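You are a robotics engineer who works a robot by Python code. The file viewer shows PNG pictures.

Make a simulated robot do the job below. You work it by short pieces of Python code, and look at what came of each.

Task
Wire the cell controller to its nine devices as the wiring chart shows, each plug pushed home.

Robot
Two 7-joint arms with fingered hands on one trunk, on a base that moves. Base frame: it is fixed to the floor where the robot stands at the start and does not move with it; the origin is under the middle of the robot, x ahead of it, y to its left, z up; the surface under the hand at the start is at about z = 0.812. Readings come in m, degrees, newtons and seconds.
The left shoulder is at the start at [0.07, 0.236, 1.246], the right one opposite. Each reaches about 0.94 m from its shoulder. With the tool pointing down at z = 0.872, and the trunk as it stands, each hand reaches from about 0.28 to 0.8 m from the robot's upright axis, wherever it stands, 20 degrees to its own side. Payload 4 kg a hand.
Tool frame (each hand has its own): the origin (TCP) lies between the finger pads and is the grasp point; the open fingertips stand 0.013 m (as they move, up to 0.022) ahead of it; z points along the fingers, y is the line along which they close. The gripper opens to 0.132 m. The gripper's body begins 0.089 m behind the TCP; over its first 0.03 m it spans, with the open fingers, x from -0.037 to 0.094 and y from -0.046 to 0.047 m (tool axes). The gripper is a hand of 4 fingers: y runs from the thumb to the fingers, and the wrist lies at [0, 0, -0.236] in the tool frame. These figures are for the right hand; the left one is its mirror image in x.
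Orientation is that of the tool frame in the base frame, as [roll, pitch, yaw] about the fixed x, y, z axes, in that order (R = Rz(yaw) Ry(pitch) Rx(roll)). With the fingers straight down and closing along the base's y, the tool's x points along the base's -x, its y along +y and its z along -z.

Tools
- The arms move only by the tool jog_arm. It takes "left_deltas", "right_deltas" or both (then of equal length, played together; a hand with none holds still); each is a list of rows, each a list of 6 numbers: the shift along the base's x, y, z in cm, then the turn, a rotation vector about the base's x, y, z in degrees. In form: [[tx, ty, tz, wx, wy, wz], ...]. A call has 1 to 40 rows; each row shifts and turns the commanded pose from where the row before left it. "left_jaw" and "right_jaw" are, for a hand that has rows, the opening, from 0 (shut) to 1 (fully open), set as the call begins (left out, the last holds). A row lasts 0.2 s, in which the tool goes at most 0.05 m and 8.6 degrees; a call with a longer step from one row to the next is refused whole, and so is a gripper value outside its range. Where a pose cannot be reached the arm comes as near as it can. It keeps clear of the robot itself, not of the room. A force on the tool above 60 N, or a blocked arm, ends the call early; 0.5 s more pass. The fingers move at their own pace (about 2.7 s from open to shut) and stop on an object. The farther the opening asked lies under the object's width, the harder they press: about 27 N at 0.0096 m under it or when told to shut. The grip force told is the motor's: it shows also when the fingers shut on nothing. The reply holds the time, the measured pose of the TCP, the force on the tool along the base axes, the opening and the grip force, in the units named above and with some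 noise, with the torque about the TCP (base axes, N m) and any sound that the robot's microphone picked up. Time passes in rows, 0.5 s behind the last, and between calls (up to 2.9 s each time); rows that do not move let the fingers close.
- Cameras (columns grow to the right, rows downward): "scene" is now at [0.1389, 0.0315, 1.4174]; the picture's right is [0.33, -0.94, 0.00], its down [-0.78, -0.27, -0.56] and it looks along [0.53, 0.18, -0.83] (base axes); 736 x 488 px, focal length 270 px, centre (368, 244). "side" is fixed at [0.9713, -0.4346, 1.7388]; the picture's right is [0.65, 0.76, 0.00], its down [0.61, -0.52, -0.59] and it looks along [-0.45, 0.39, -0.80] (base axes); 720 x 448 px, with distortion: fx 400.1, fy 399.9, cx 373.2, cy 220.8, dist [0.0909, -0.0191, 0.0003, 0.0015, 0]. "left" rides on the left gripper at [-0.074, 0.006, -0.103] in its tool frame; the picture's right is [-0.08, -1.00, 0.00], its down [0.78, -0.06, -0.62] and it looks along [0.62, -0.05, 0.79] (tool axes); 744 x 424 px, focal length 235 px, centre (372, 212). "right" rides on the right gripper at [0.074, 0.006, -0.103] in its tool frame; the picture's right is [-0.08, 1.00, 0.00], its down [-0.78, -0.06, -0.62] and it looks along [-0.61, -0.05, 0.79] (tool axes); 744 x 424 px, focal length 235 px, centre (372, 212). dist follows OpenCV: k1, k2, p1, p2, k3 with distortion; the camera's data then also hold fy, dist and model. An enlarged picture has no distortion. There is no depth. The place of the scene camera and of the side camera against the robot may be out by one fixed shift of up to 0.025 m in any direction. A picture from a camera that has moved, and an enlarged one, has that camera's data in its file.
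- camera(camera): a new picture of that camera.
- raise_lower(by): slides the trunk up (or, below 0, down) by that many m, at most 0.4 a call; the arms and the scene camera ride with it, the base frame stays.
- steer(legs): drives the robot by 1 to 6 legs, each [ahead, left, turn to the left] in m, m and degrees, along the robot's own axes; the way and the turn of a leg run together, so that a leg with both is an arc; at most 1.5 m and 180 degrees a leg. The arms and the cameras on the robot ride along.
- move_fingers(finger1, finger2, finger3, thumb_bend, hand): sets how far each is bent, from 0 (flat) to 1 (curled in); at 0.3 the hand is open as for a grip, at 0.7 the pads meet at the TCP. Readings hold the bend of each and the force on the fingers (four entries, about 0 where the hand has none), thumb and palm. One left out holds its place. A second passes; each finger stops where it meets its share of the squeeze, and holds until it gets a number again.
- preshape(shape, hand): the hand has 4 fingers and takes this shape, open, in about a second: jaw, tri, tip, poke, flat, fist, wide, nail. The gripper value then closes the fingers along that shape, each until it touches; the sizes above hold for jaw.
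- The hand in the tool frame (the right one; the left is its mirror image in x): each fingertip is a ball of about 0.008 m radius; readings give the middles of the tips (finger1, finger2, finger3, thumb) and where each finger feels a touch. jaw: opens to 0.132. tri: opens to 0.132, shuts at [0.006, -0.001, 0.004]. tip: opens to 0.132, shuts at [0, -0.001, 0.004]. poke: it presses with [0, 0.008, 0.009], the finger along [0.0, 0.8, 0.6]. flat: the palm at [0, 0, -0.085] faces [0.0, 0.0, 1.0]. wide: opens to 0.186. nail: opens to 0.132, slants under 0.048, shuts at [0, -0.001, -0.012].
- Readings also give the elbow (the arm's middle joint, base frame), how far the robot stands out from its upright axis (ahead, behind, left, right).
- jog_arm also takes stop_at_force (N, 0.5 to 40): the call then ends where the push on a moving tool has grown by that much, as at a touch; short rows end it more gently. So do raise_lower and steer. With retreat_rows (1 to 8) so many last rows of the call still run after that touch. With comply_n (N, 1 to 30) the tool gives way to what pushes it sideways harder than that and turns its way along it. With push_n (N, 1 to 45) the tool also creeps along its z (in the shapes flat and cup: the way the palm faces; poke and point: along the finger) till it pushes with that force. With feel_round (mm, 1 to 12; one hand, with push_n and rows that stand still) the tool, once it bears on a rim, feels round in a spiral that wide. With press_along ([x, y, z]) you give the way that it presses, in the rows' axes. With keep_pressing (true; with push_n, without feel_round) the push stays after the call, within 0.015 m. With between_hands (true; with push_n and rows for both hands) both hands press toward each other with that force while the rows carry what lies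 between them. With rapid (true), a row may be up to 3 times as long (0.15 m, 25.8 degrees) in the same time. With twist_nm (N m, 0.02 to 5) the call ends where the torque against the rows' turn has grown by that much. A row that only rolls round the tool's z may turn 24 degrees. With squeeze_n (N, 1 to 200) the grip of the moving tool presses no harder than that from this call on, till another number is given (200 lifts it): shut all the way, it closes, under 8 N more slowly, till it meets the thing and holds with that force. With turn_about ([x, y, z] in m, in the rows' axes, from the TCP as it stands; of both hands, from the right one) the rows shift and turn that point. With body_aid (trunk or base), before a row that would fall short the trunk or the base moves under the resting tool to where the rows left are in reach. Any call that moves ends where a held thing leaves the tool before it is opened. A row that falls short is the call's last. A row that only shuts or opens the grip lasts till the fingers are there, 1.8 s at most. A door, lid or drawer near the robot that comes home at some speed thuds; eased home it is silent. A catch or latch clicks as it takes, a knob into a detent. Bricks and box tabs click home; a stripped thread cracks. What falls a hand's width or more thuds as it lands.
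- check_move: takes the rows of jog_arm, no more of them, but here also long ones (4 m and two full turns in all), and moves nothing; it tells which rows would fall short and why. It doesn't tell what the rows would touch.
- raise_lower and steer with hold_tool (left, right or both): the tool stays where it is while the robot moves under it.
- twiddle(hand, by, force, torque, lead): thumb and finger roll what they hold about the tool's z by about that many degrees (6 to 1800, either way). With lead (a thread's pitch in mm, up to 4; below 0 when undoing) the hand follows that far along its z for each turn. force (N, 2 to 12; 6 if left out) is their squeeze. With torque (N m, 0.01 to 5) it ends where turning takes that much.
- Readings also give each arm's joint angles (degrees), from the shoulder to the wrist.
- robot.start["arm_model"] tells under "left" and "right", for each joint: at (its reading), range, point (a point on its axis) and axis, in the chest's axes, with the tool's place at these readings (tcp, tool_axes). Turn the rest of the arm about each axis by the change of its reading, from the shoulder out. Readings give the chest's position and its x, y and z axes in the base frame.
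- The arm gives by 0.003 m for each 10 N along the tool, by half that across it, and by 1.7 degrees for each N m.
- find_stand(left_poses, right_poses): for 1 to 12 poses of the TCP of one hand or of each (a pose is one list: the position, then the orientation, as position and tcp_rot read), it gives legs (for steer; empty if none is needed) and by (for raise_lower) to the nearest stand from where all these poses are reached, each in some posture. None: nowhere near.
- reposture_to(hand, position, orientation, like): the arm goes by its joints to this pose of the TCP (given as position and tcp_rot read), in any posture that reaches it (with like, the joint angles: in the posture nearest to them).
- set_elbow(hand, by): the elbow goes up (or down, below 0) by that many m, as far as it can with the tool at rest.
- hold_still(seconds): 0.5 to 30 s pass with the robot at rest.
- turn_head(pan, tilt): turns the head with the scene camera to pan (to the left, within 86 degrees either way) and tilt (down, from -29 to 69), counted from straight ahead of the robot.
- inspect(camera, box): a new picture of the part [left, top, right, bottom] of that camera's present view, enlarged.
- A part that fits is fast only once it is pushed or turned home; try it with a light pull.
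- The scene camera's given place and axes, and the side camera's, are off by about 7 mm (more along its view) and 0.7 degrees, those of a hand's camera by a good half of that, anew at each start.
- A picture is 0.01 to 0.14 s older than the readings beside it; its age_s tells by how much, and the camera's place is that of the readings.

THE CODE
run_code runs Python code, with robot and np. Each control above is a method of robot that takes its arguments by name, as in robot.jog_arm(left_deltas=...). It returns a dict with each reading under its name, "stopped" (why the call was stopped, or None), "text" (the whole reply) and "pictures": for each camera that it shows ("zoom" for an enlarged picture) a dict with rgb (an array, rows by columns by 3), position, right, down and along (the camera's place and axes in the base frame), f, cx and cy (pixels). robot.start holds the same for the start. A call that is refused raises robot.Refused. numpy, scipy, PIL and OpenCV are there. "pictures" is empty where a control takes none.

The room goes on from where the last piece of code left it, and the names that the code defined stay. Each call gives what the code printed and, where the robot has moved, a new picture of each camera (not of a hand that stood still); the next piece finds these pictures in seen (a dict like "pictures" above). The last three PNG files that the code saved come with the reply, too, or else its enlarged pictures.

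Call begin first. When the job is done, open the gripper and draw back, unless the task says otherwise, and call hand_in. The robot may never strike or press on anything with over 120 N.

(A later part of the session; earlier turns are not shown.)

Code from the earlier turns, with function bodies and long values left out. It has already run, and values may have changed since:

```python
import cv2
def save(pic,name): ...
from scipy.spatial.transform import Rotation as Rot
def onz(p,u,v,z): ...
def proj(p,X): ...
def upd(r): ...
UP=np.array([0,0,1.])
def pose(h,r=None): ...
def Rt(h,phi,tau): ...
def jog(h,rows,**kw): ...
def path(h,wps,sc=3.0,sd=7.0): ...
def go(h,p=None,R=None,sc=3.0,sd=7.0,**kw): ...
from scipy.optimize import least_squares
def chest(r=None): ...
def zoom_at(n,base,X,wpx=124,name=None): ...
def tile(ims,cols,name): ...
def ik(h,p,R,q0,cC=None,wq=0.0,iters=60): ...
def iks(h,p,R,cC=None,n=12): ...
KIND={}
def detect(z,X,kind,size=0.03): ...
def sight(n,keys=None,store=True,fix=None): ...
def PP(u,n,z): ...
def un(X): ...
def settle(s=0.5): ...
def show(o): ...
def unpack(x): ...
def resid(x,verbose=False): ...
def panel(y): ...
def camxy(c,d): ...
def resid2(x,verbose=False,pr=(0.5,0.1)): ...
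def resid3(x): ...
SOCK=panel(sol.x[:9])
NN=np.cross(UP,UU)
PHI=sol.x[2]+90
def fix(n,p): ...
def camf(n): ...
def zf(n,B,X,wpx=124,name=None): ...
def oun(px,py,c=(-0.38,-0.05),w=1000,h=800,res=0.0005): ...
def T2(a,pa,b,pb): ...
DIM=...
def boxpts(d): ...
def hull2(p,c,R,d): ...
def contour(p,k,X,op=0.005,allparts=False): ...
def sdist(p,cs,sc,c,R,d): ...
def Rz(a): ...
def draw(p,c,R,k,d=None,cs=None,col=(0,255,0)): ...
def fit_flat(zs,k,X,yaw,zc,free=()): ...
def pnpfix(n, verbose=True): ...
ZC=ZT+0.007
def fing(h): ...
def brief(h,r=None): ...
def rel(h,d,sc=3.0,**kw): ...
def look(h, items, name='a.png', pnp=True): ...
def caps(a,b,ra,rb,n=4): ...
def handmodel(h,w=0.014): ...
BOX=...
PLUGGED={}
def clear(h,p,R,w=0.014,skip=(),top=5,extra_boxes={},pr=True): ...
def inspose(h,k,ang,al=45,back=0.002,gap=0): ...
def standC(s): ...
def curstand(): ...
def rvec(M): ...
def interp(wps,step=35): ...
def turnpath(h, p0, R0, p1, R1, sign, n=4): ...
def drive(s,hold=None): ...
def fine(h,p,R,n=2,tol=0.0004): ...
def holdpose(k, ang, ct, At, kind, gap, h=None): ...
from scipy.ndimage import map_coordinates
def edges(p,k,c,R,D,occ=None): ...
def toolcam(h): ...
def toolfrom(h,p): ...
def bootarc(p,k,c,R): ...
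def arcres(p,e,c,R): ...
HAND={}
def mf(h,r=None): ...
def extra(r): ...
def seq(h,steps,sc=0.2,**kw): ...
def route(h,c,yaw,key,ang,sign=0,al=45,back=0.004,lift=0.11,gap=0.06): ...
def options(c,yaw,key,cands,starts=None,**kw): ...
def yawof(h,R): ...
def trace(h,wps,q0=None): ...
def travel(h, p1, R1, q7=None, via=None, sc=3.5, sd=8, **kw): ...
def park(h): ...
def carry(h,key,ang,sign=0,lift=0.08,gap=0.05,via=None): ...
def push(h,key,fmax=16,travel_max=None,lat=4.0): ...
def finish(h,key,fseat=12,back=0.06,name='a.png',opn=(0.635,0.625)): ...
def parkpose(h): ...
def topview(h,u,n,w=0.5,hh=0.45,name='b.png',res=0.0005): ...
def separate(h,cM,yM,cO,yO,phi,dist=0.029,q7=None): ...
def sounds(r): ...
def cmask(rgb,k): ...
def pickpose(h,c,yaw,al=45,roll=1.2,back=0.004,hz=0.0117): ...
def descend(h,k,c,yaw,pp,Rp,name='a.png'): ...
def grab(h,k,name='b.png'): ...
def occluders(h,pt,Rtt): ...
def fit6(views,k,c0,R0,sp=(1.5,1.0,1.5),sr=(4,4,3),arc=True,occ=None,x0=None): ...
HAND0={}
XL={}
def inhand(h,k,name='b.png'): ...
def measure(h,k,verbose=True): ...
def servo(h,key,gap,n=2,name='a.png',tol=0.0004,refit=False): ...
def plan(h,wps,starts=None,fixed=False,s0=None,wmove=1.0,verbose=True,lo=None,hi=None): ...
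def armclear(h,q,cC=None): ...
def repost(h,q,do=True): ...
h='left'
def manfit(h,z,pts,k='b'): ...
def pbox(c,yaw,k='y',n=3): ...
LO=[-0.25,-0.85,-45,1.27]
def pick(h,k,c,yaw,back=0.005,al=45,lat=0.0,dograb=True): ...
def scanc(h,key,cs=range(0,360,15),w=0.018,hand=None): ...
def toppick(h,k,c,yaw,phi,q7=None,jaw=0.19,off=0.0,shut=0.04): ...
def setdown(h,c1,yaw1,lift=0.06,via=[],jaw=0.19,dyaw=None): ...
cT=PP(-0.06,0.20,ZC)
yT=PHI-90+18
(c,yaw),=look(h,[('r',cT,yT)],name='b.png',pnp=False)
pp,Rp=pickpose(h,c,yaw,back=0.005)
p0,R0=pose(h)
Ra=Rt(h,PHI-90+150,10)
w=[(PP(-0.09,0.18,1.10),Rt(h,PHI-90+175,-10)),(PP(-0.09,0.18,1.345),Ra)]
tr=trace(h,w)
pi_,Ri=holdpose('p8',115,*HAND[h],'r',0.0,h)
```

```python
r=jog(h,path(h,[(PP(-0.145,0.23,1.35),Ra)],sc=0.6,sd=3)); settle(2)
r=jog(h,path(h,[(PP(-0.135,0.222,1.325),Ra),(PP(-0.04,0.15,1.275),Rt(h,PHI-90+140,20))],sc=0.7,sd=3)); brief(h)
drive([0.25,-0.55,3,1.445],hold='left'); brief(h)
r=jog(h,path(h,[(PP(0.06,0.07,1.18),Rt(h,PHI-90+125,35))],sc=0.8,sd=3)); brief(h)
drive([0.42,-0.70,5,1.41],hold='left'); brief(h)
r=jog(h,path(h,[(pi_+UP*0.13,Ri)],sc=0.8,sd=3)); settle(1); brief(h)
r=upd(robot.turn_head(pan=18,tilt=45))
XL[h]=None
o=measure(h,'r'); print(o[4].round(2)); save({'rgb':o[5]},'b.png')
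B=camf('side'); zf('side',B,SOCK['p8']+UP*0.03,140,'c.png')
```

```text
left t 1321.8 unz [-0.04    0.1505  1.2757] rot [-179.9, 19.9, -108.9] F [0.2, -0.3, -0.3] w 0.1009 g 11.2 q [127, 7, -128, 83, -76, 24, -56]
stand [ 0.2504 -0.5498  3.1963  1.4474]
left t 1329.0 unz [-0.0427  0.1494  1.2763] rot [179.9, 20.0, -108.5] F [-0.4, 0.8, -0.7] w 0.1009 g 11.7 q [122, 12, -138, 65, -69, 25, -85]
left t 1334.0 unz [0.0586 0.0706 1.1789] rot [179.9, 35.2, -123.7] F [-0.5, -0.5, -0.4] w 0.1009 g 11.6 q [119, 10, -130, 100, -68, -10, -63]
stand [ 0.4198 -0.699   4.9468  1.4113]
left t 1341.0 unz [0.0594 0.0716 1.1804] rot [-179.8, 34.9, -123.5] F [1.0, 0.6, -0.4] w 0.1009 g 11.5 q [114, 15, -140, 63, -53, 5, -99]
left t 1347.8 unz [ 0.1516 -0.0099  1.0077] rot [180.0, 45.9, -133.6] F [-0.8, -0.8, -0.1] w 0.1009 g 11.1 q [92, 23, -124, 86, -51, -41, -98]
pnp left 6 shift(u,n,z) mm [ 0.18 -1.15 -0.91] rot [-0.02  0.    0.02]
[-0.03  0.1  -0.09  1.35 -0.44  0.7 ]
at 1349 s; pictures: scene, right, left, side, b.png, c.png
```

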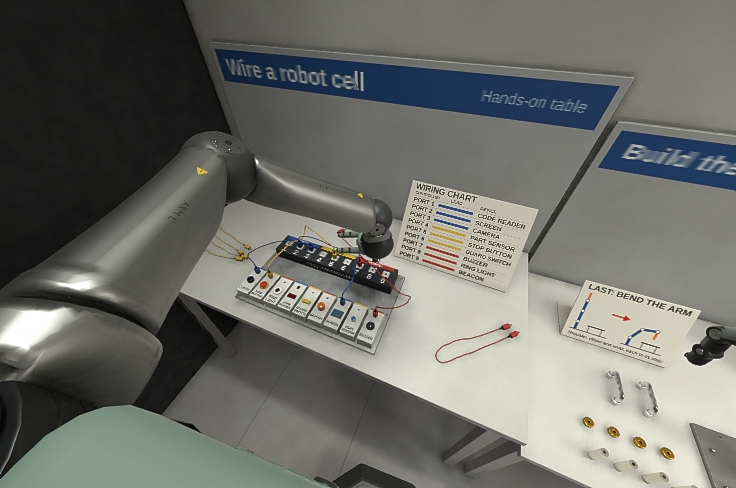

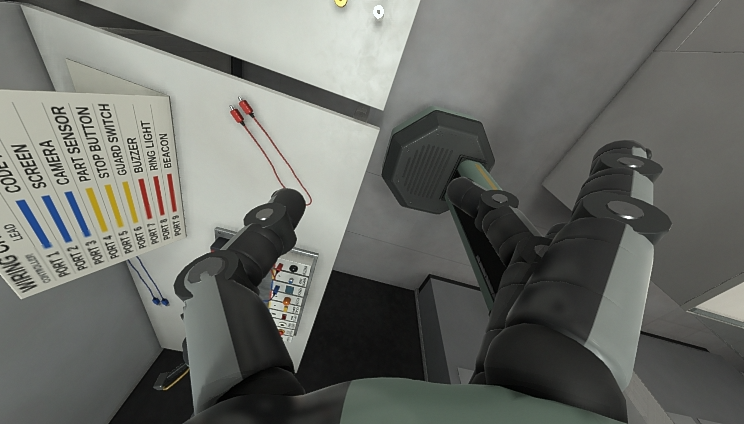

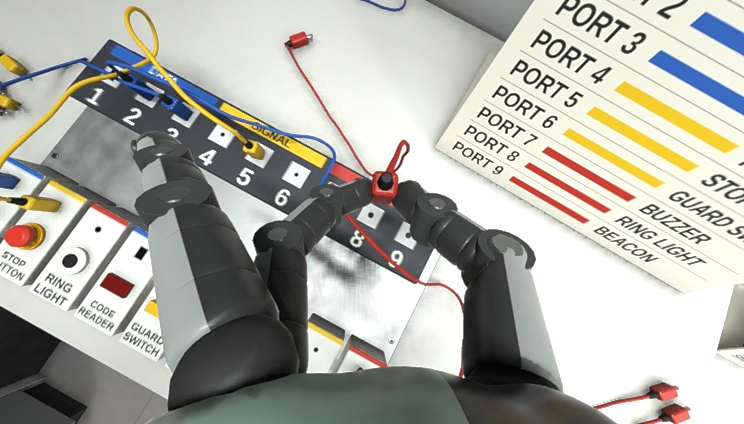

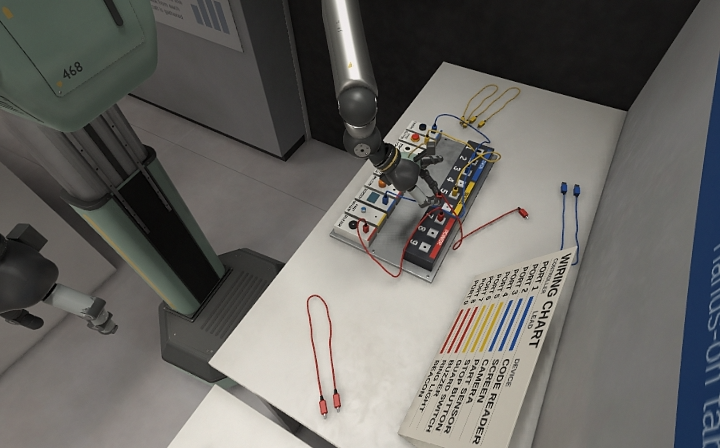

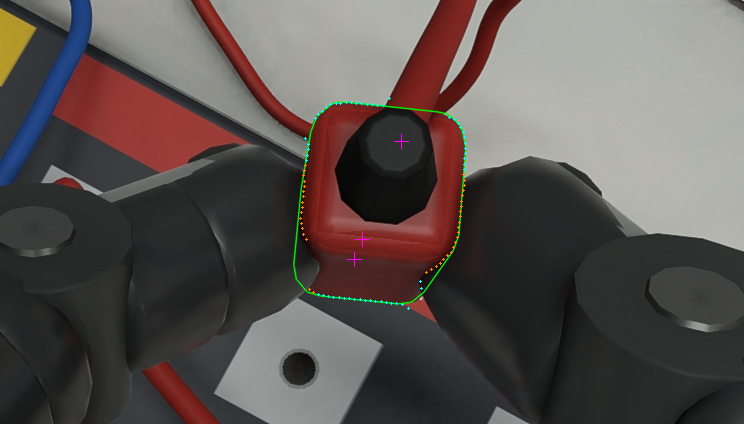

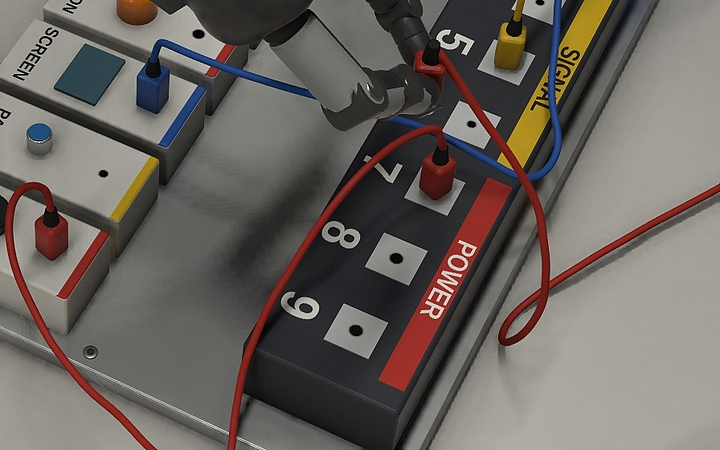

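```python
print(HAND[h][1].T.round(3), HAND0[h][1].T.round(3))
def bootfit(h,k,name='b.png',update=True):
    # refine the in-hand pose with the housing outline plus the outline of the dark boot
    B=camf(h); pt,Rtt=toolfrom(h,B); ct,At=HAND[h]; c0=pt+Rtt@ct; R0=Rtt@At; z=zf(h,B,c0,124); occ=occluders(h,pt,Rtt)
    mk=lambda x:(c0+R0@x[:3]/1000,R0@Rot.from_rotvec(np.radians(x[3:])).as_matrix())
    hsv=cv2.cvtColor(cv2.GaussianBlur(z['rgb'],(0,0),1),cv2.COLOR_RGB2HSV).astype(float)
    rgb=cv2.GaussianBlur(z['rgb'],(0,0),0.8).astype(float); ch=rgb.max(2)-rgb.min(2); V=rgb.max(2)
    th=np.radians(np.arange(0,360,10)); circ=np.stack([0*th,np.cos(th),np.sin(th)],1)
    def hull(c,R):
        P=np.r_[circ*RB0+[-0.013,0,0],circ*RB1+[-0.023,0,0]]; uv=proj(z,c+P@R.T); return cv2.convexHull(uv.astype(np.float32))[:,0,:]
    rob=lambda r:np.sign(r)*np.sqrt(np.log1p(r*r)); x=np.zeros(6)
    for it in range(4):
        c,R=mk(x); e,dk,sc=edges(z,k,c,R,0.0012)
        d=z['along']+((e[:,0]-z['cx'])/z['f'])[:,None]*z['right']+((e[:,1]-z['cy'])/z['f'])[:,None]*z['down']; d/=np.linalg.norm(d,axis=1)[:,None]
        dk=np.any([np.linalg.norm(np.cross(d,o-z['position']),axis=1)<r for o,r in occ],axis=0)
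        H=hull(c,R); cen=H.mean(0); A=[]
        for a in np.radians(np.arange(0,360,4)):
            n=np.array([np.cos(a),np.sin(a)]); ts=np.arange(10,90,0.5); q=cen+ts[:,None]*n
            sd=np.array([cv2.pointPolygonTest(H,(float(u),float(v)),True) for u,v in q]); m=np.abs(sd)<14
            if m.sum()<10: continue
            q=q[m]; pc=map_coordinates(ch,[q[:,1]-0.5,q[:,0]-0.5],order=1); pv=map_coordinates(V,[q[:,1]-0.5,q[:,0]-0.5],order=1)
            if pc[:4].mean()>22 or pv[:4].mean()>75: continue
            s=pv+pc; lo,hi=s[:4].mean(),np.percentile(s,85)
            if hi-lo<25: continue
            i=np.argmax(s>lo+min(0.5*(hi-lo),35)); A.append(q[i])
        A=np.array(A)
        def f(x):
            c,R=mk(x); r=sdist(z,e,sc,c,R,DIM[k])-0.5/sc*1000; r=rob(r/0.12); r=np.where(dk&(r<0),r*0.15,r)
            H=hull(c,R); b=np.array([cv2.pointPolygonTest(H,(float(u),float(v)),True) for u,v in A])/12.
            return np.r_[r*0.6,rob(b/0.12)*0.8,x[:3]/[0.3,1,1],x[3:]/[3,3,3]]
        x=least_squares(f,x,diff_step=None,x_scale=1,jac=lambda x:np.array([(f(x+np.eye(6)[i]*0.05)-f(x-np.eye(6)[i]*0.05))/0.1 for i in range(6)]).T).x
    c,R=mk(x); im=draw(z,c,R,k); cv2.polylines(im,[((hull(c,R)-0.5)*16).astype(np.int32)],True,(255,255,0),1,cv2.LINE_AA,4)
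    for q in A: cv2.circle(im,(int(q[0]),int(q[1])),1,(255,255,255),-1)
    save({'rgb':im},name); Hn=(Rtt.T@(c-pt),Rtt.T@R); print('boot',x.round(2),'axis',Hn[1][:,0].round(3),'n',len(A))
    if update: HAND[h]=Hn
RB0,RB1=0.00435,0.0027
r=jog(h,path(h,[(pi_+UP*0.085,Ri)],sc=0.8,sd=3)); settle(1)
bootfit(h,'r')
```

```text
[[ 0.723 -0.014  0.691]
 [ 0.015 -0.999 -0.036]
 [ 0.691  0.037 -0.722]] [[ 0.718 -0.002  0.696]
 [ 0.008 -1.    -0.011]
 [ 0.696  0.013 -0.717]]
boot [-0.17  0.06  0.05 -0.09 -0.14  1.05] axis [ 0.725 -0.032  0.688] n 90
at 1351 s; pictures: scene, left, side, b.png
```

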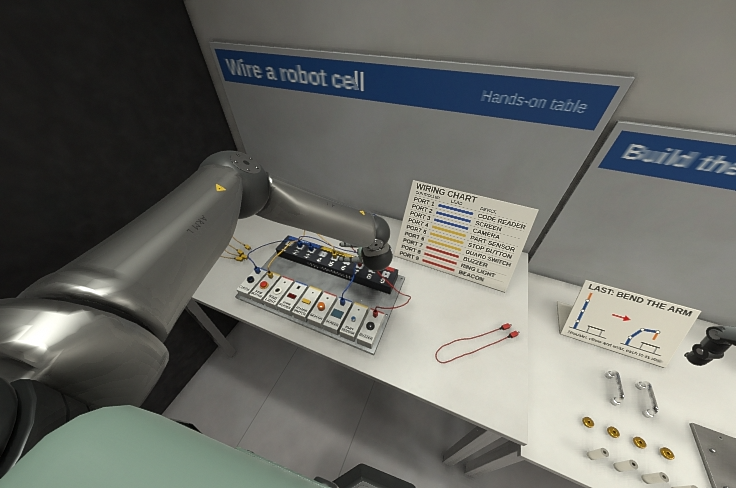

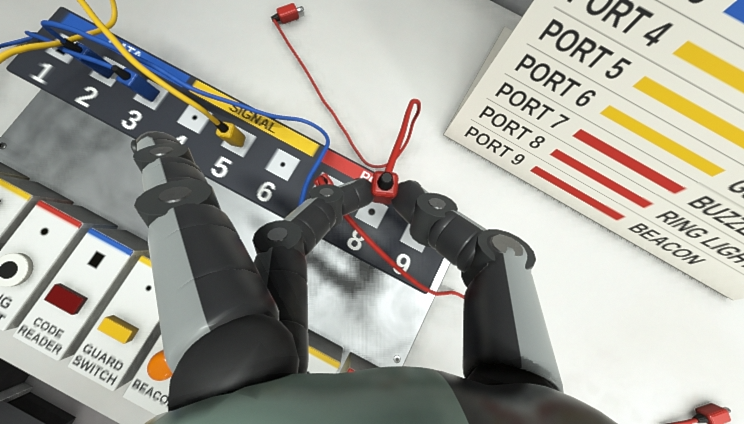

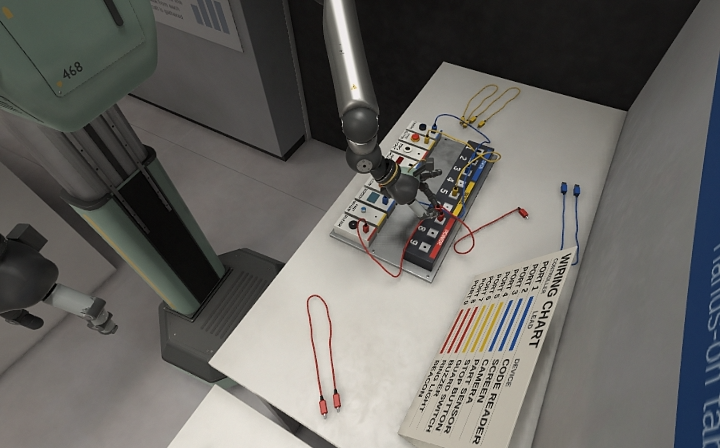

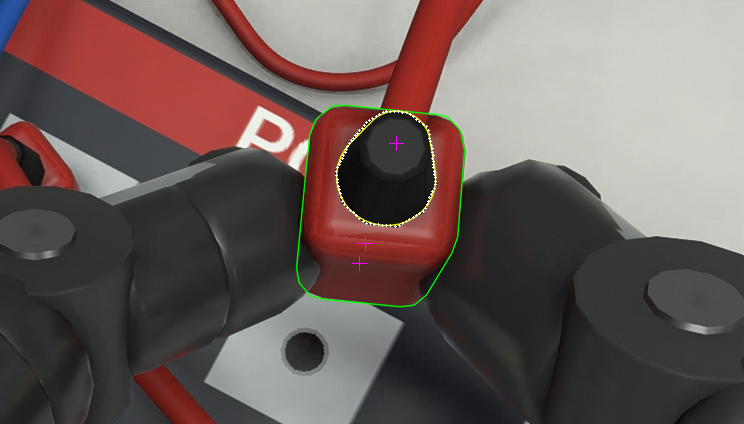

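```python
p1,R1=holdpose('p8',115,*HAND[h],'r',0.0,h); clear(h,p1,R1,0.014,skip=('p8',))
r=jog(h,path(h,[(p1+UP*0.06+NN*0.004,R1),(p1+UP*0.024,R1)],sc=0.6,sd=3),stop_at_force=4); settle(); print(mf(h).round(1))
bootfit(h,'r')
e=servo(h,'p8',0.004,n=3); brief(h)
B=camf('side'); zf('side',B,SOCK['p8']+UP*0.015,80,'c.png')
```

```text
clear: ctrl/ttip 8.2, ctrl/ftip 9.6, plug_p7/fing 16.9, plug_p7/ftip 17.1, ctrl/thumb 18.7
[ 0.3 -0.1  0.2]
boot [-0.08  0.01  0.01 -0.52  0.05  0.08] axis [ 0.724 -0.034  0.689] n 90
pnp left 5 shift(u,n,z) mm [ 0.19  0.34 -0.27] rot [ 0.08 -0.05  0.07]
pts 5 fit [0. 0. 0. 0. 0. 0.] tip err mm [ 0.43  0.23 13.82] tilt u,n [ 0.2 -0.1] twist 0
pts 4 fit [0. 0. 0. 0. 0. 0.] tip err mm [ 0.11 -0.64  4.65] tilt u,n [-0.1  0.1] twist 0
pts 4 fit [0. 0. 0. 0. 0. 0.] tip err mm [-0.03  0.13  3.73] tilt u,n [-0.1  0. ] twist 0
left t 1357.7 unz [ 0.1515 -0.0064  0.8926] rot [177.2, 46.4, -137.4] F [-0.3, -0.3, 0.6] w 0.1009 g 11.1 q [78, 18, -126, 71, -36, -44, -111]
at 1358 s; pictures: scene, left, side, b.png, a.png, c.png
```

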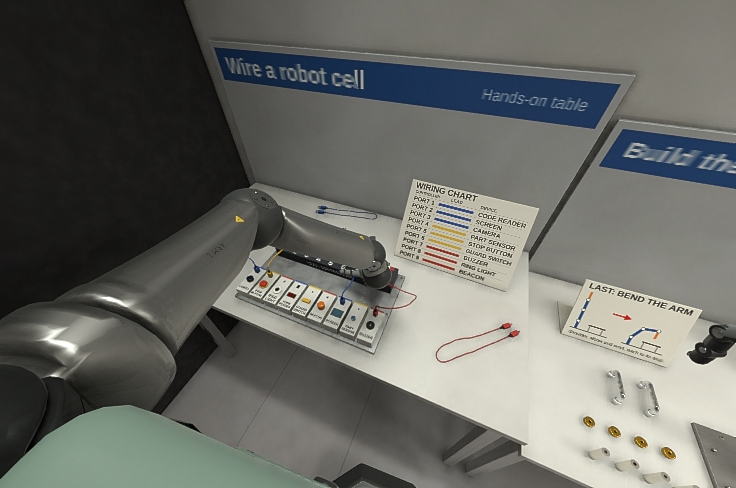

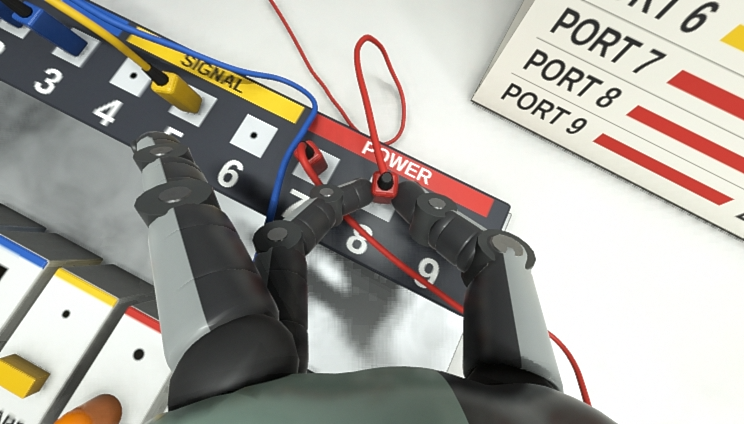

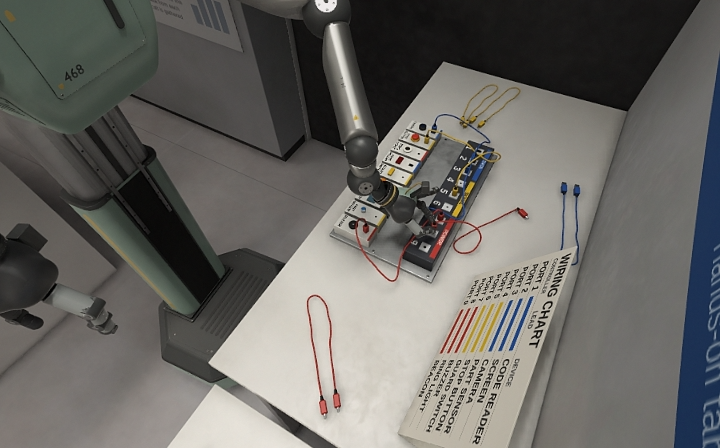

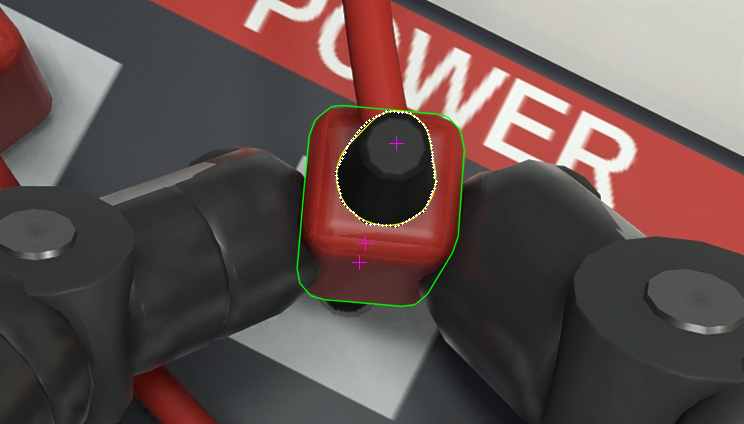

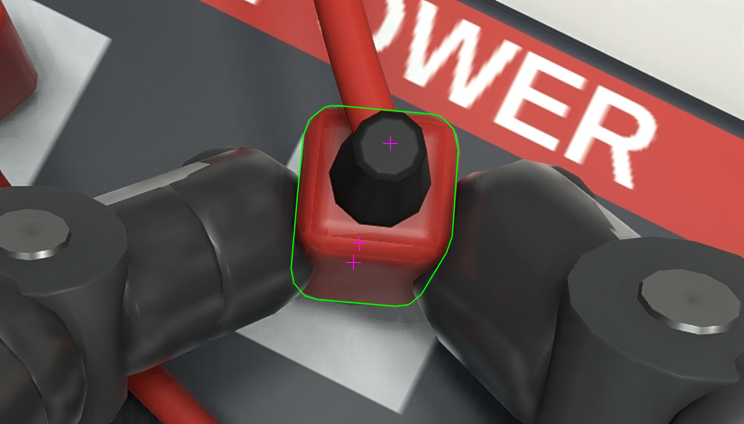

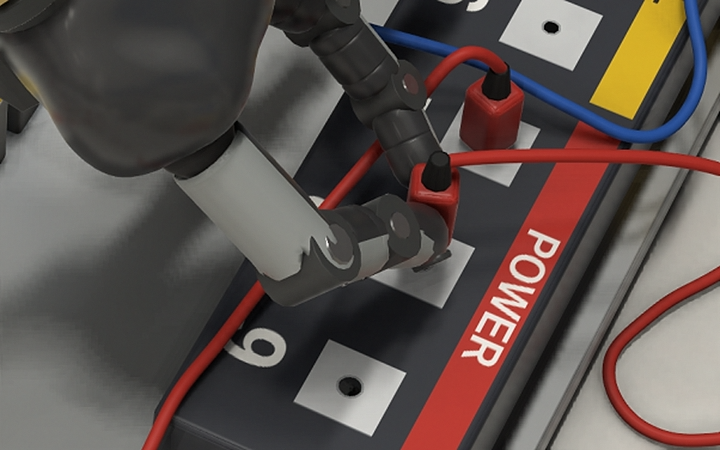

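```python
ok=push(h,'p8'); print(ok); brief(h)
if ok:
    finish(h,'p8',opn=(0.648,0.63))
```

```text
>> heard: snap
2.0/3.2:(0.5,0.0,0.9) 4.0/4.4:(-0.3,-0.1,0.8) 6.0/7.0:(-0.3,-0.4,0.7) 8.0/7.5:(0.4,-0.5,2.7) 9.4/8.0:(0.1,-0.4,3.7) 10.8/8.8:(-0.4,-0.6,4.8) 12.2/9.7:(-0.0,-1.2,6.9) 13.6/10.1:(-0.2,-1.3,7.3) 15.0/12.1:(0.3,-1.6,9.1) 16.4/12.7:(0.5,-2.0,11.1) 17.8/13.1:(-0.7,-1.9,11.4) 19.2/12.7:(0.4,-2.7,12.7) 20.6/17.2:(-0.1,-1.9,9.3)
fingers w 0.1004 g 12.9 [[-0.0229, 0.0987, -0.0088], [0.0001, 0.0112, 0.0042], [0.0232, 0.1034, -0.0133], [-0.0004, -0.0158, 0.0036]] [0.05, 0.68, 0.0, 0.66] [0.1, 13.3, 0.1, 0.1, 12.7, 0.0]
True
left t 1373.0 unz [ 0.1518 -0.0073  0.8754] rot [177.1, 46.8, -137.3] F [-1.0, -0.4, 9.6] w 0.1004 g 12.9 q [76, 17, -127, 68, -33, -44, -112]
Fz 10.6 11.7 13.8 | 9.9 7.9 4.1 2.5 0.9 -1.5 | 1.4
[0.0, 0.0, 0.0, 0.0, 0.1, 0.0]
left t 1391.6 unz [ 0.1746 -0.0542  0.9671] rot [177.2, 46.4, -137.3] F [0.5, 0.6, 0.2] w 0.1129 g 0.0 q [83, 24, -117, 90, -55, -53, -99]
pnp left 4 shift(u,n,z) mm [ 0.88 -0.42 -1.17] rot [-0.02  0.02  0.02]
pnp scene 7 shift(u,n,z) mm [-1.99 -1.14  0.04] rot [0.07 0.   0.02]
at 1392 s; pictures: scene, left, side, a.png
```

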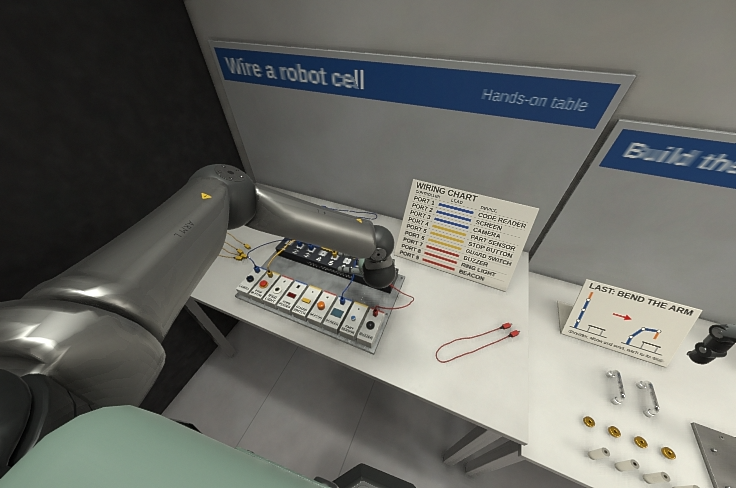

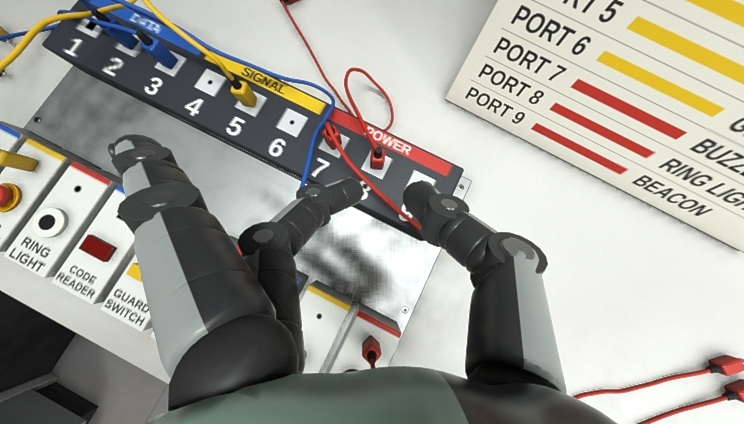

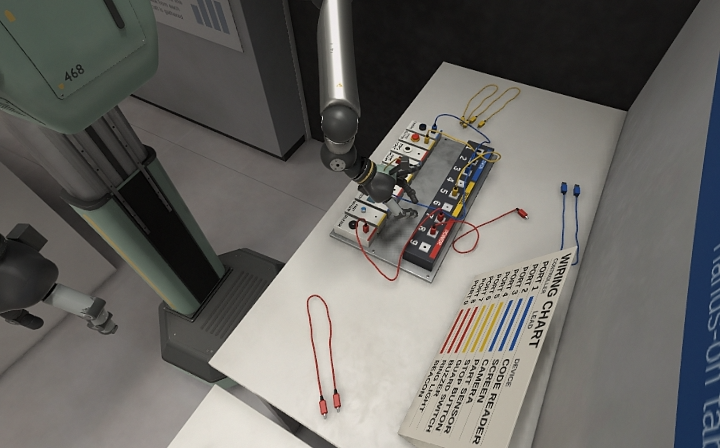

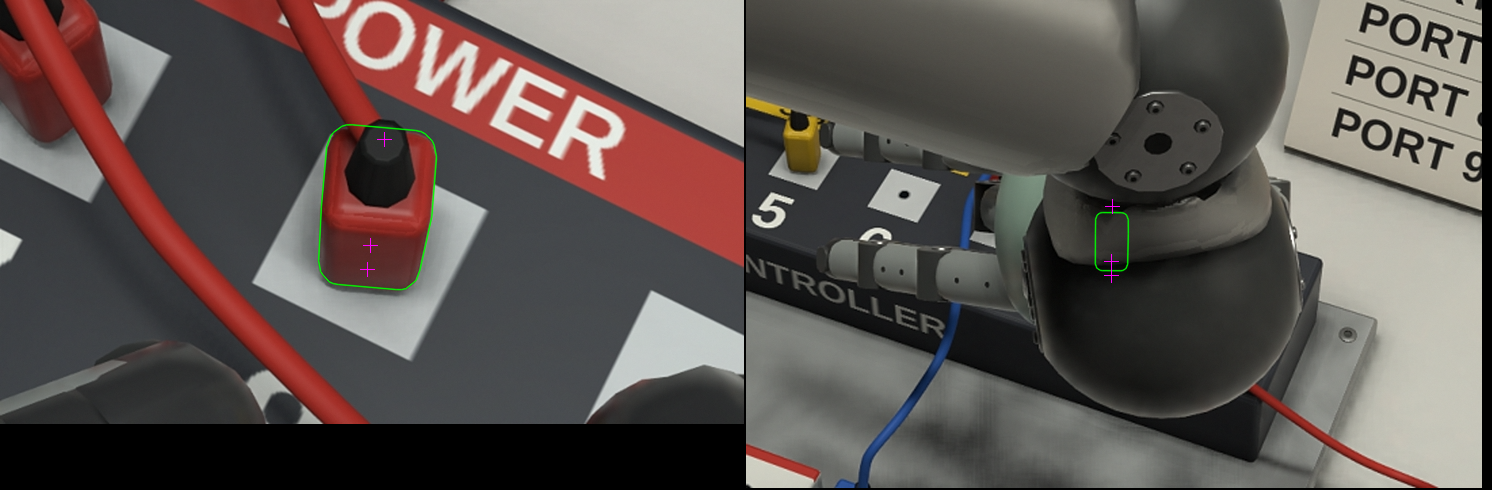

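```python
rel(h,UP*0.10); r=upd(robot.preshape(shape='tip',hand=h))
NOM=HAND[h]
P0=dict(PLUGGED)
for key in ['d3','d4','d5','d6','d8','p1','p4','p6','p9']:
    PLUGGED.clear(); PLUGGED.update({k:KIND[k] for k in SOCK if k!=key})
    scanc(h,key,[0,80,90,95,100,105,110,115,120,150,180,210,250,260,270,280],w=0.016,hand=NOM)
PLUGGED.clear(); PLUGGED.update(P0); print(PLUGGED)
print({k:v for k,v in BOX.items() if k.startswith('feat')})
```

```text
d3 0:tail_d1/palm 4 | 80:plug_d1/outer -7 | 90:feat1/outer -6 | 95:feat1/outer -6 | 100:feat1/outer -4 | 105:feat1/outer 1 | 110:plug_d4/thumb 2 | 115:tail_d4/thumb -3 | 120:tail_d4/thumb -7 | 150:tail_d4/thumb -6 | 180:tail_d5/palm 4 | 210:tail_d4/fing -1 | 250:plug_d5/outer -9 | 260:plug_d5/outer -7 | 270:tail_d5/outer -2 | 280:tail_d5/outer 4
d4 0:tail_d2/palm 4 | 80:plug_d2/outer -7 | 90:feat2/outer -7 | 95:feat2/outer -7 | 100:feat2/outer -5 | 105:feat2/outer -1 | 110:plug_d5/thumb 2 | 115:tail_d5/thumb -3 | 120:tail_d5/thumb -7 | 150:tail_d5/thumb -6 | 180:tail_d6/palm 4 | 210:tail_d5/fing -1 | 250:plug_d6/outer -9 | 260:plug_d6/outer -7 | 270:tail_d6/outer -2 | 280:tail_d6/outer 4
d5 0:tail_d3/palm 4 | 80:plug_d3/outer -7 | 90:tail_d3/outer -2 | 95:tail_d3/outer -2 | 100:feat3/outer 1 | 105:feat3/outer 2 | 110:plug_d6/thumb 2 | 115:tail_d6/thumb -3 | 120:tail_d6/thumb -7 | 150:tail_d6/thumb -6 | 180:tail_d7/palm 4 | 210:tail_d6/fing -1 | 250:plug_d7/outer -9 | 260:plug_d7/outer -7 | 270:tail_d7/outer -2 | 280:tail_d7/outer 4
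d6 0:feat6/ttip -4 | 80:plug_d4/outer -7 | 90:tail_d4/outer -2 | 95:tail_d4/outer -2 | 100:feat4/outer 4 | 105:plug_d7/thumb 4 | 110:plug_d7/thumb 2 | 115:tail_d7/thumb -3 | 120:tail_d7/thumb -7 | 150:tail_d7/thumb -6 | 180:feat6/ftip -5 | 210:tail_d7/fing -1 | 250:plug_d8/outer -9 | 260:plug_d8/outer -7 | 270:tail_d8/outer -2 | 280:tail_d8/outer 4
d8 0:tail_d6/palm 4 | 80:plug_d6/outer -7 | 90:feat6/outer -9 | 95:feat6/outer -9 | 100:feat6/outer -6 | 105:feat6/outer -1 | 110:plug_d9/thumb 2 | 115:tail_d9/thumb -3 | 120:tail_d9/thumb -7 | 150:tail_d9/thumb -6 | 180:feat8/ftip 5 | 210:tail_d9/fing -1 | 250:tail_d9/fing -1 | 260:plug_d9/fing 3 | 270:plug_d9/fing 6 | 280:plug_d7/thumb 7
p1 0:ctrl/ttip 8 | 80:ctrl/ttip 8 | 90:plug_p2/thumb 8 | 95:plug_p2/thumb 5 | 100:plug_p2/thumb 3 | 105:plug_p2/thumb 1 | 110:plug_p2/thumb -1 | 115:tail_p2/thumb -4 | 120:tail_p2/thumb -7 | 150:tail_p2/thumb -1 | 180:tail_p3/palm 1 | 210:tail_p3/outer -3 | 250:plug_p3/outer -13 | 260:plug_p3/outer -7 | 270:tail_p3/outer -10 | 280:tail_p3/outer 2
p4 0:tail_p2/palm 1 | 80:plug_p2/outer -7 | 90:tail_p2/outer -10 | 95:tail_p2/outer -7 | 100:tail_p2/outer 2 | 105:plug_p5/thumb 1 | 110:plug_p5/thumb -1 | 115:tail_p5/thumb -4 | 120:tail_p5/thumb -7 | 150:tail_p5/thumb -1 | 180:tail_p6/palm 1 | 210:tail_p6/outer -3 | 250:plug_p6/outer -13 | 260:plug_p6/outer -7 | 270:tail_p6/outer -10 | 280:tail_p6/outer 2
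p6 0:tail_p4/palm 1 | 80:plug_p4/outer -7 | 90:tail_p4/outer -10 | 95:tail_p4/outer -7 | 100:tail_p4/outer 2 | 105:plug_p7/thumb 1 | 110:plug_p7/thumb -1 | 115:tail_p7/thumb -4 | 120:tail_p7/thumb -7 | 150:tail_p7/thumb -1 | 180:tail_p8/palm 1 | 210:tail_p8/outer -3 | 250:plug_p8/outer -13 | 260:plug_p8/outer -7 | 270:tail_p8/outer -10 | 280:tail_p8/outer 2
p9 0:tail_p7/palm 1 | 80:plug_p7/outer -7 | 90:tail_p7/outer -10 | 95:tail_p7/outer -7 | 100:tail_p7/outer 2 | 105:ctrl/ttip 8 | 110:ctrl/ttip 8 | 115:ctrl/ttip 8 | 120:ctrl/ttip 8 | 150:ctrl/ttip 8 | 180:ctrl/ttip 8 | 210:ctrl/ttip 8 | 250:chart2/wrist -84 | 260:chart2/wrist -92 | 270:chart2/wrist -71 | 280:chart2/wrist -38
{'d9': 'r', 'p7': 'r', 'd7': 'b', 'p2': 'b', 'd1': 'b', 'p3': 'b', 'd2': 'y', 'p5': 'y', 'p8': 'r'}
{'feat1': ([-0.23500000000000001, -0.21150000000000002, 0.8], [-0.213, -0.1895, 0.861]), 'feat2': ([-0.18000000000000002, -0.21250000000000002, 0.8], [-0.156, -0.1885, 0.862]), 'feat3': ([-0.127, -0.21550000000000002, 0.8], [-0.097, -0.1855, 0.854]), 'feat4': ([-0.07100000000000001, -0.20850000000000002, 0.8], [-0.041, -0.1925, 0.8515]), 'feat5': ([-0.015, -0.20750000000000002, 0.8], [0.015, -0.1935, 0.8555]), 'feat6': ([0.044, -0.21250000000000002, 0.8], [0.068, -0.1885, 0.8705]), 'feat7': ([0.094, -0.21350000000000002, 0.8], [0.13, -0.1875, 0.8515]), 'feat8': ([0.161, -0.20750000000000002, 0.8], [0.17500000000000002, -0.1935, 0.8605]), 'feat9': ([0.21, -0.21450000000000002, 0.8], [0.23800000000000002, -0.1865, 0.8555])}
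at 1394 s; pictures: scene, left, side
```

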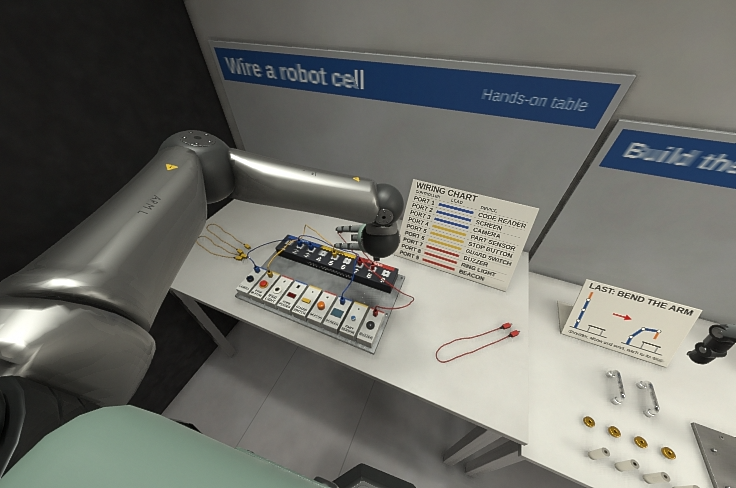

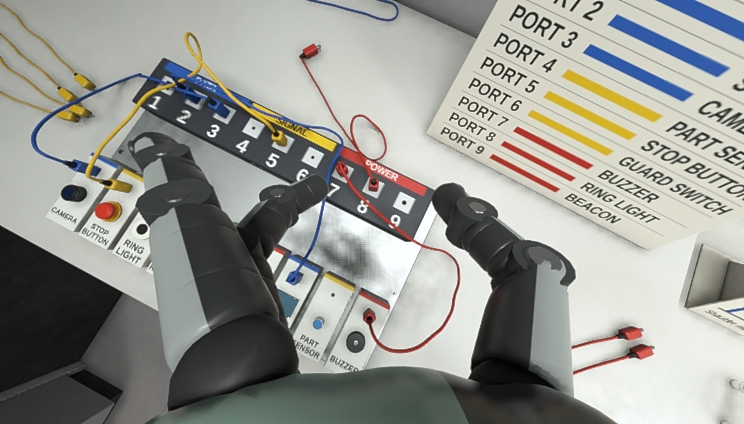

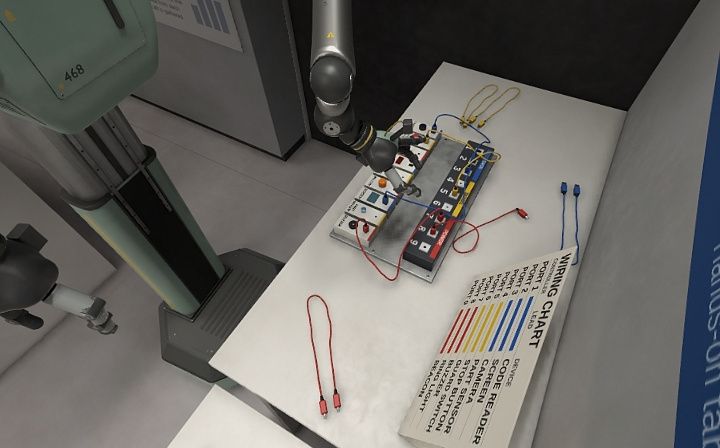

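```python
B=camf(h); c=onz(B,309,51,ZC); print(un(c)); yaw=PHI-90+50
pp,Rp=pickpose(h,c,yaw,back=0.005)
res=plan(h,[(pp+UP*0.12,Rp),(pp,Rp),(pp+UP*0.2,Rp)],wmove=0.3,lo=LO,starts=[[80,40,-100,70,-40,20,-30]])
drive([0.10,-0.52,0,1.40]); brief(h)
s=res[0][1]
r=travel(h,PP(-0.10,0.12,1.05),Rt(h,PHI-90+170,10)); brief(h)
drive(s,hold='left'); r=upd(robot.turn_head(pan=float(8-s[2]),tilt=50))
(c,yaw),=look(h,[('r',c,yaw)],name='b.png')
pp,Rp=pickpose(h,c,yaw,back=0.005); clear(h,pp,Rp,0.024,skip=('table',),top=4)
topview(h,-0.05,0.14,0.5,0.36,'a.png')
```

```text
[-0.072   0.1881  0.8073]
left cost 0.2 stand [ 0.22 -0.52 10.07  1.27] margin 41 q0 [79, 42, -93, 73, -36, 11, -16] qN [87, 44, -91, 77, -43, 12, -13]
stand [ 0.0999 -0.5205 -0.0158  1.4038]
left t 1398.3 unz [-0.0897  0.143   1.0678] rot [177.1, 46.4, -142.2] F [0.4, -0.2, -0.2] w 0.1312 g 0.0 q [91, 28, -109, 99, -72, -48, -91]
left t 1401.2 unz [-0.0999  0.1201  1.0495] rot [-179.9, 9.7, -78.6] F [-0.6, 0.2, 0.2] w 0.1312 g 0.1 q [100, 16, -119, 67, -75, 11, -49]
stand [ 0.2149 -0.5171 10.0053  1.2721]
pnp left 2 shift(u,n,z) mm [ 0.81 -0.26 -0.55] rot [0.02 0.01 0.07]
r [-0.0701  0.1873  0.8073] yaw -7.6 panel 61.0 err 0.09
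clear: ctrl/cam 5.0, plate/cam 8.6, tail_p2/wrist 23.6, ctrl/palm 30.4
at 1410 s; pictures: scene, right, left, side, b.png, a.png
```

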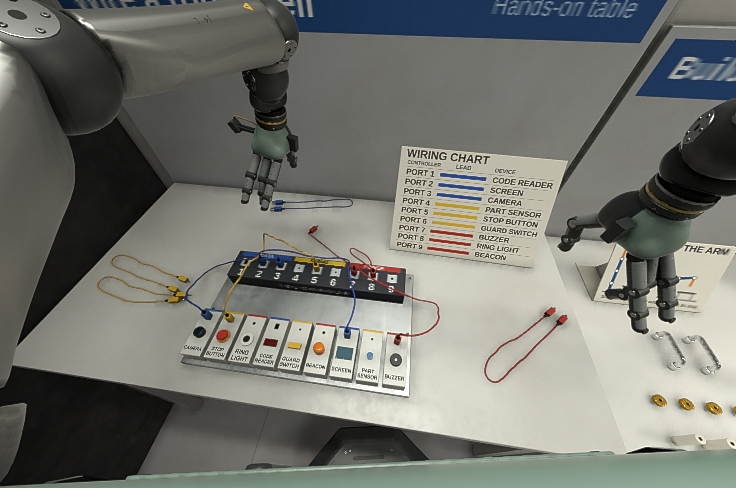

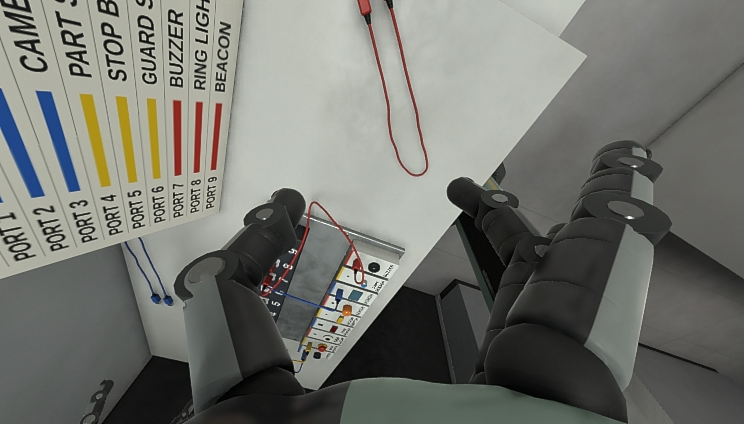

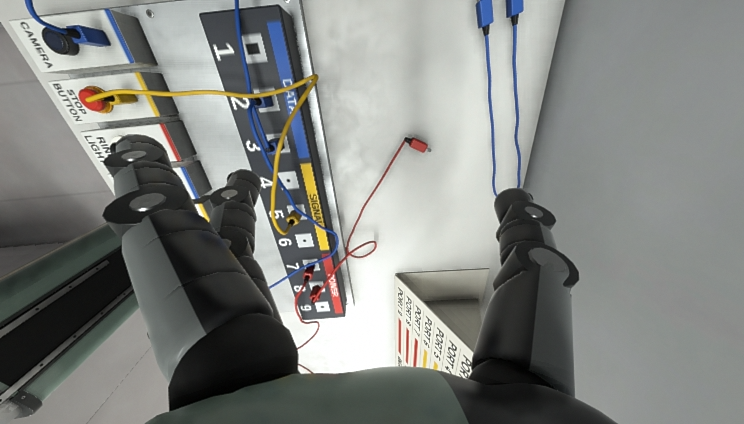

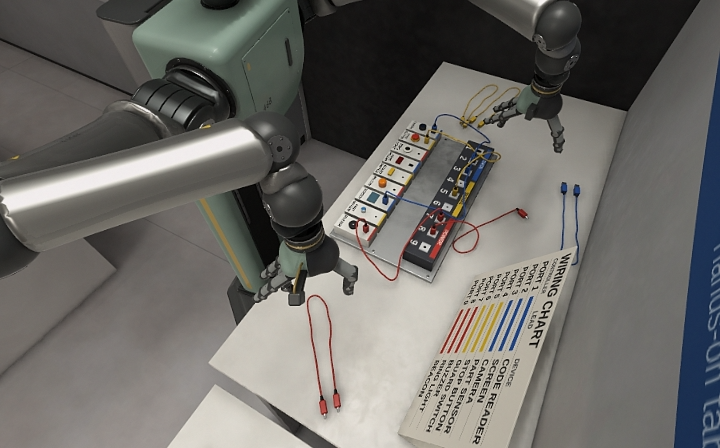

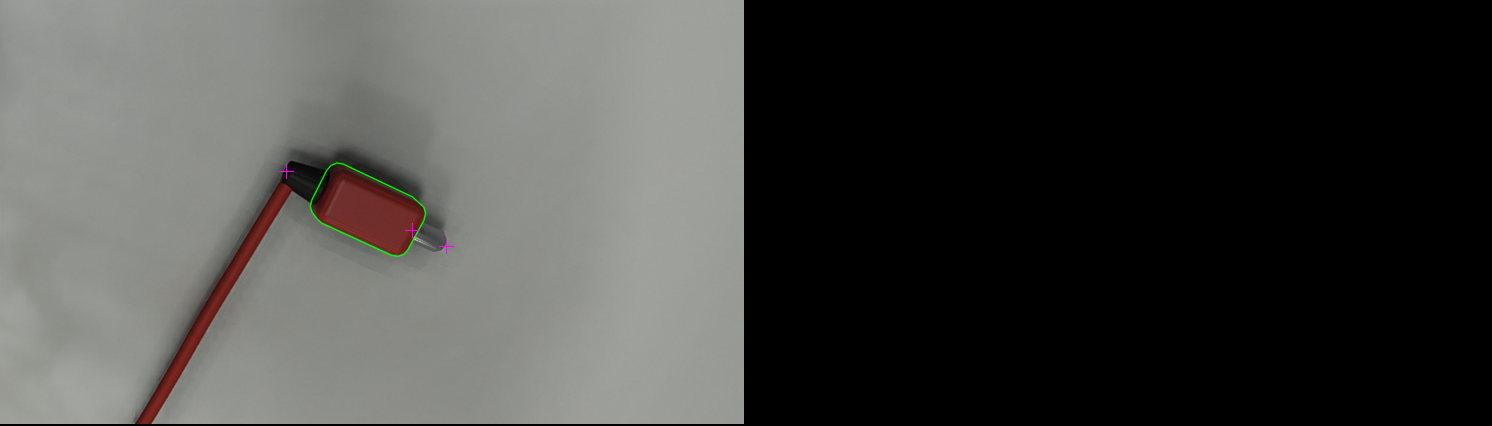

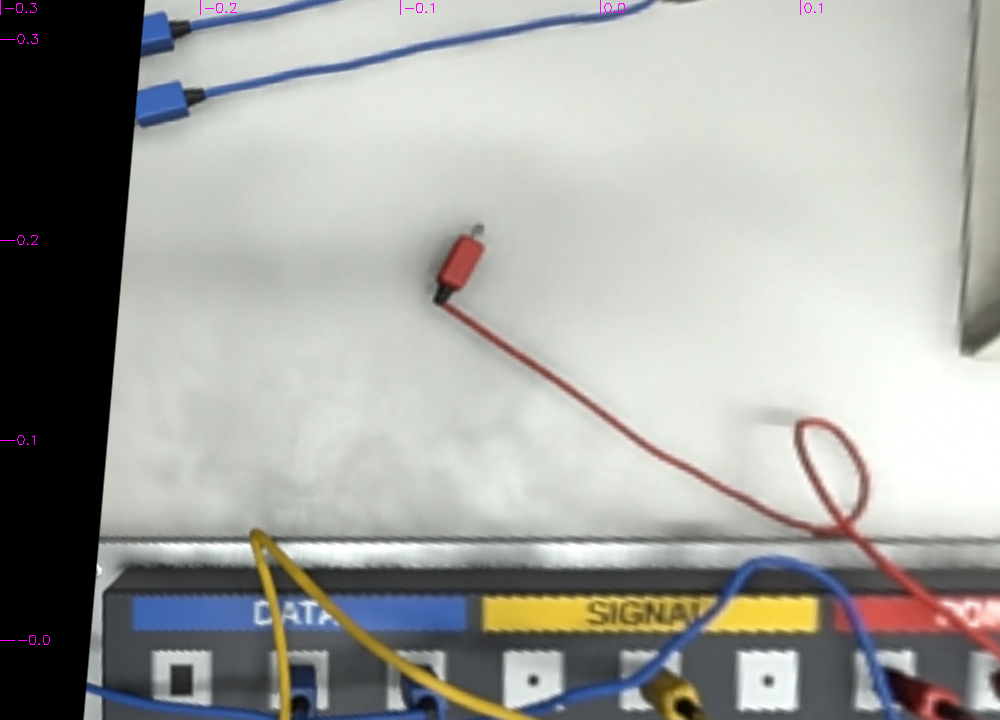

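```python
cT=PP(-0.055,0.228,ZC); yT=PHI-90+95
pq,Rq=pickpose(h,c,yaw,al=20,back=0.0); clear(h,pq,Rq,0.024,skip=('table',),top=3)
pq2,Rq2=pickpose(h,cT,yT,al=20,back=0.0); pp,Rp=pickpose(h,cT,yT,back=0.005); clear(h,pp,Rp,0.024,skip=('table',),top=3)
res=plan(h,[(pq+UP*0.1,Rq),(pq,Rq),(pq2,Rq2),(pq2+UP*0.1,Rq2),(pp+UP*0.1,Rp),(pp,Rp)],wmove=0.3,lo=LO,starts=[[80,40,-100,70,-40,20,0]])
s=res[0][1]
drive(s,hold='left'); r=upd(robot.turn_head(pan=float(10-s[2]),tilt=50))
r=travel(h,pq+UP*0.13,Rq,q7=res[0][2][0][6],jaw=0.19); brief(h)
```

```text
clear: ctrl/cam 41.9, plate/outer 50.7, plug_p3/cam 59.8
clear: plate/cam 22.2, ctrl/cam 32.3, tail_p5/wrist 45.1
left cost 0.5 stand [ 0.22 -0.48  4.44  1.27] margin 28 q0 [97, 38, -114, 77, -51, 8, 9] qN [79, 36, -117, 84, -20, -35, 36]
stand [ 0.2214 -0.4791  4.4701  1.2728]
left t 1416.9 unz [-0.0698  0.1867  0.9459] rot [178.5, -20.1, -7.0] F [-0.7, 0.1, 0.5] w 0.0255 g 0.1 q [96, 40, -108, 78, -57, 7, 7]
at 1417 s; pictures: scene, right, left, side
```

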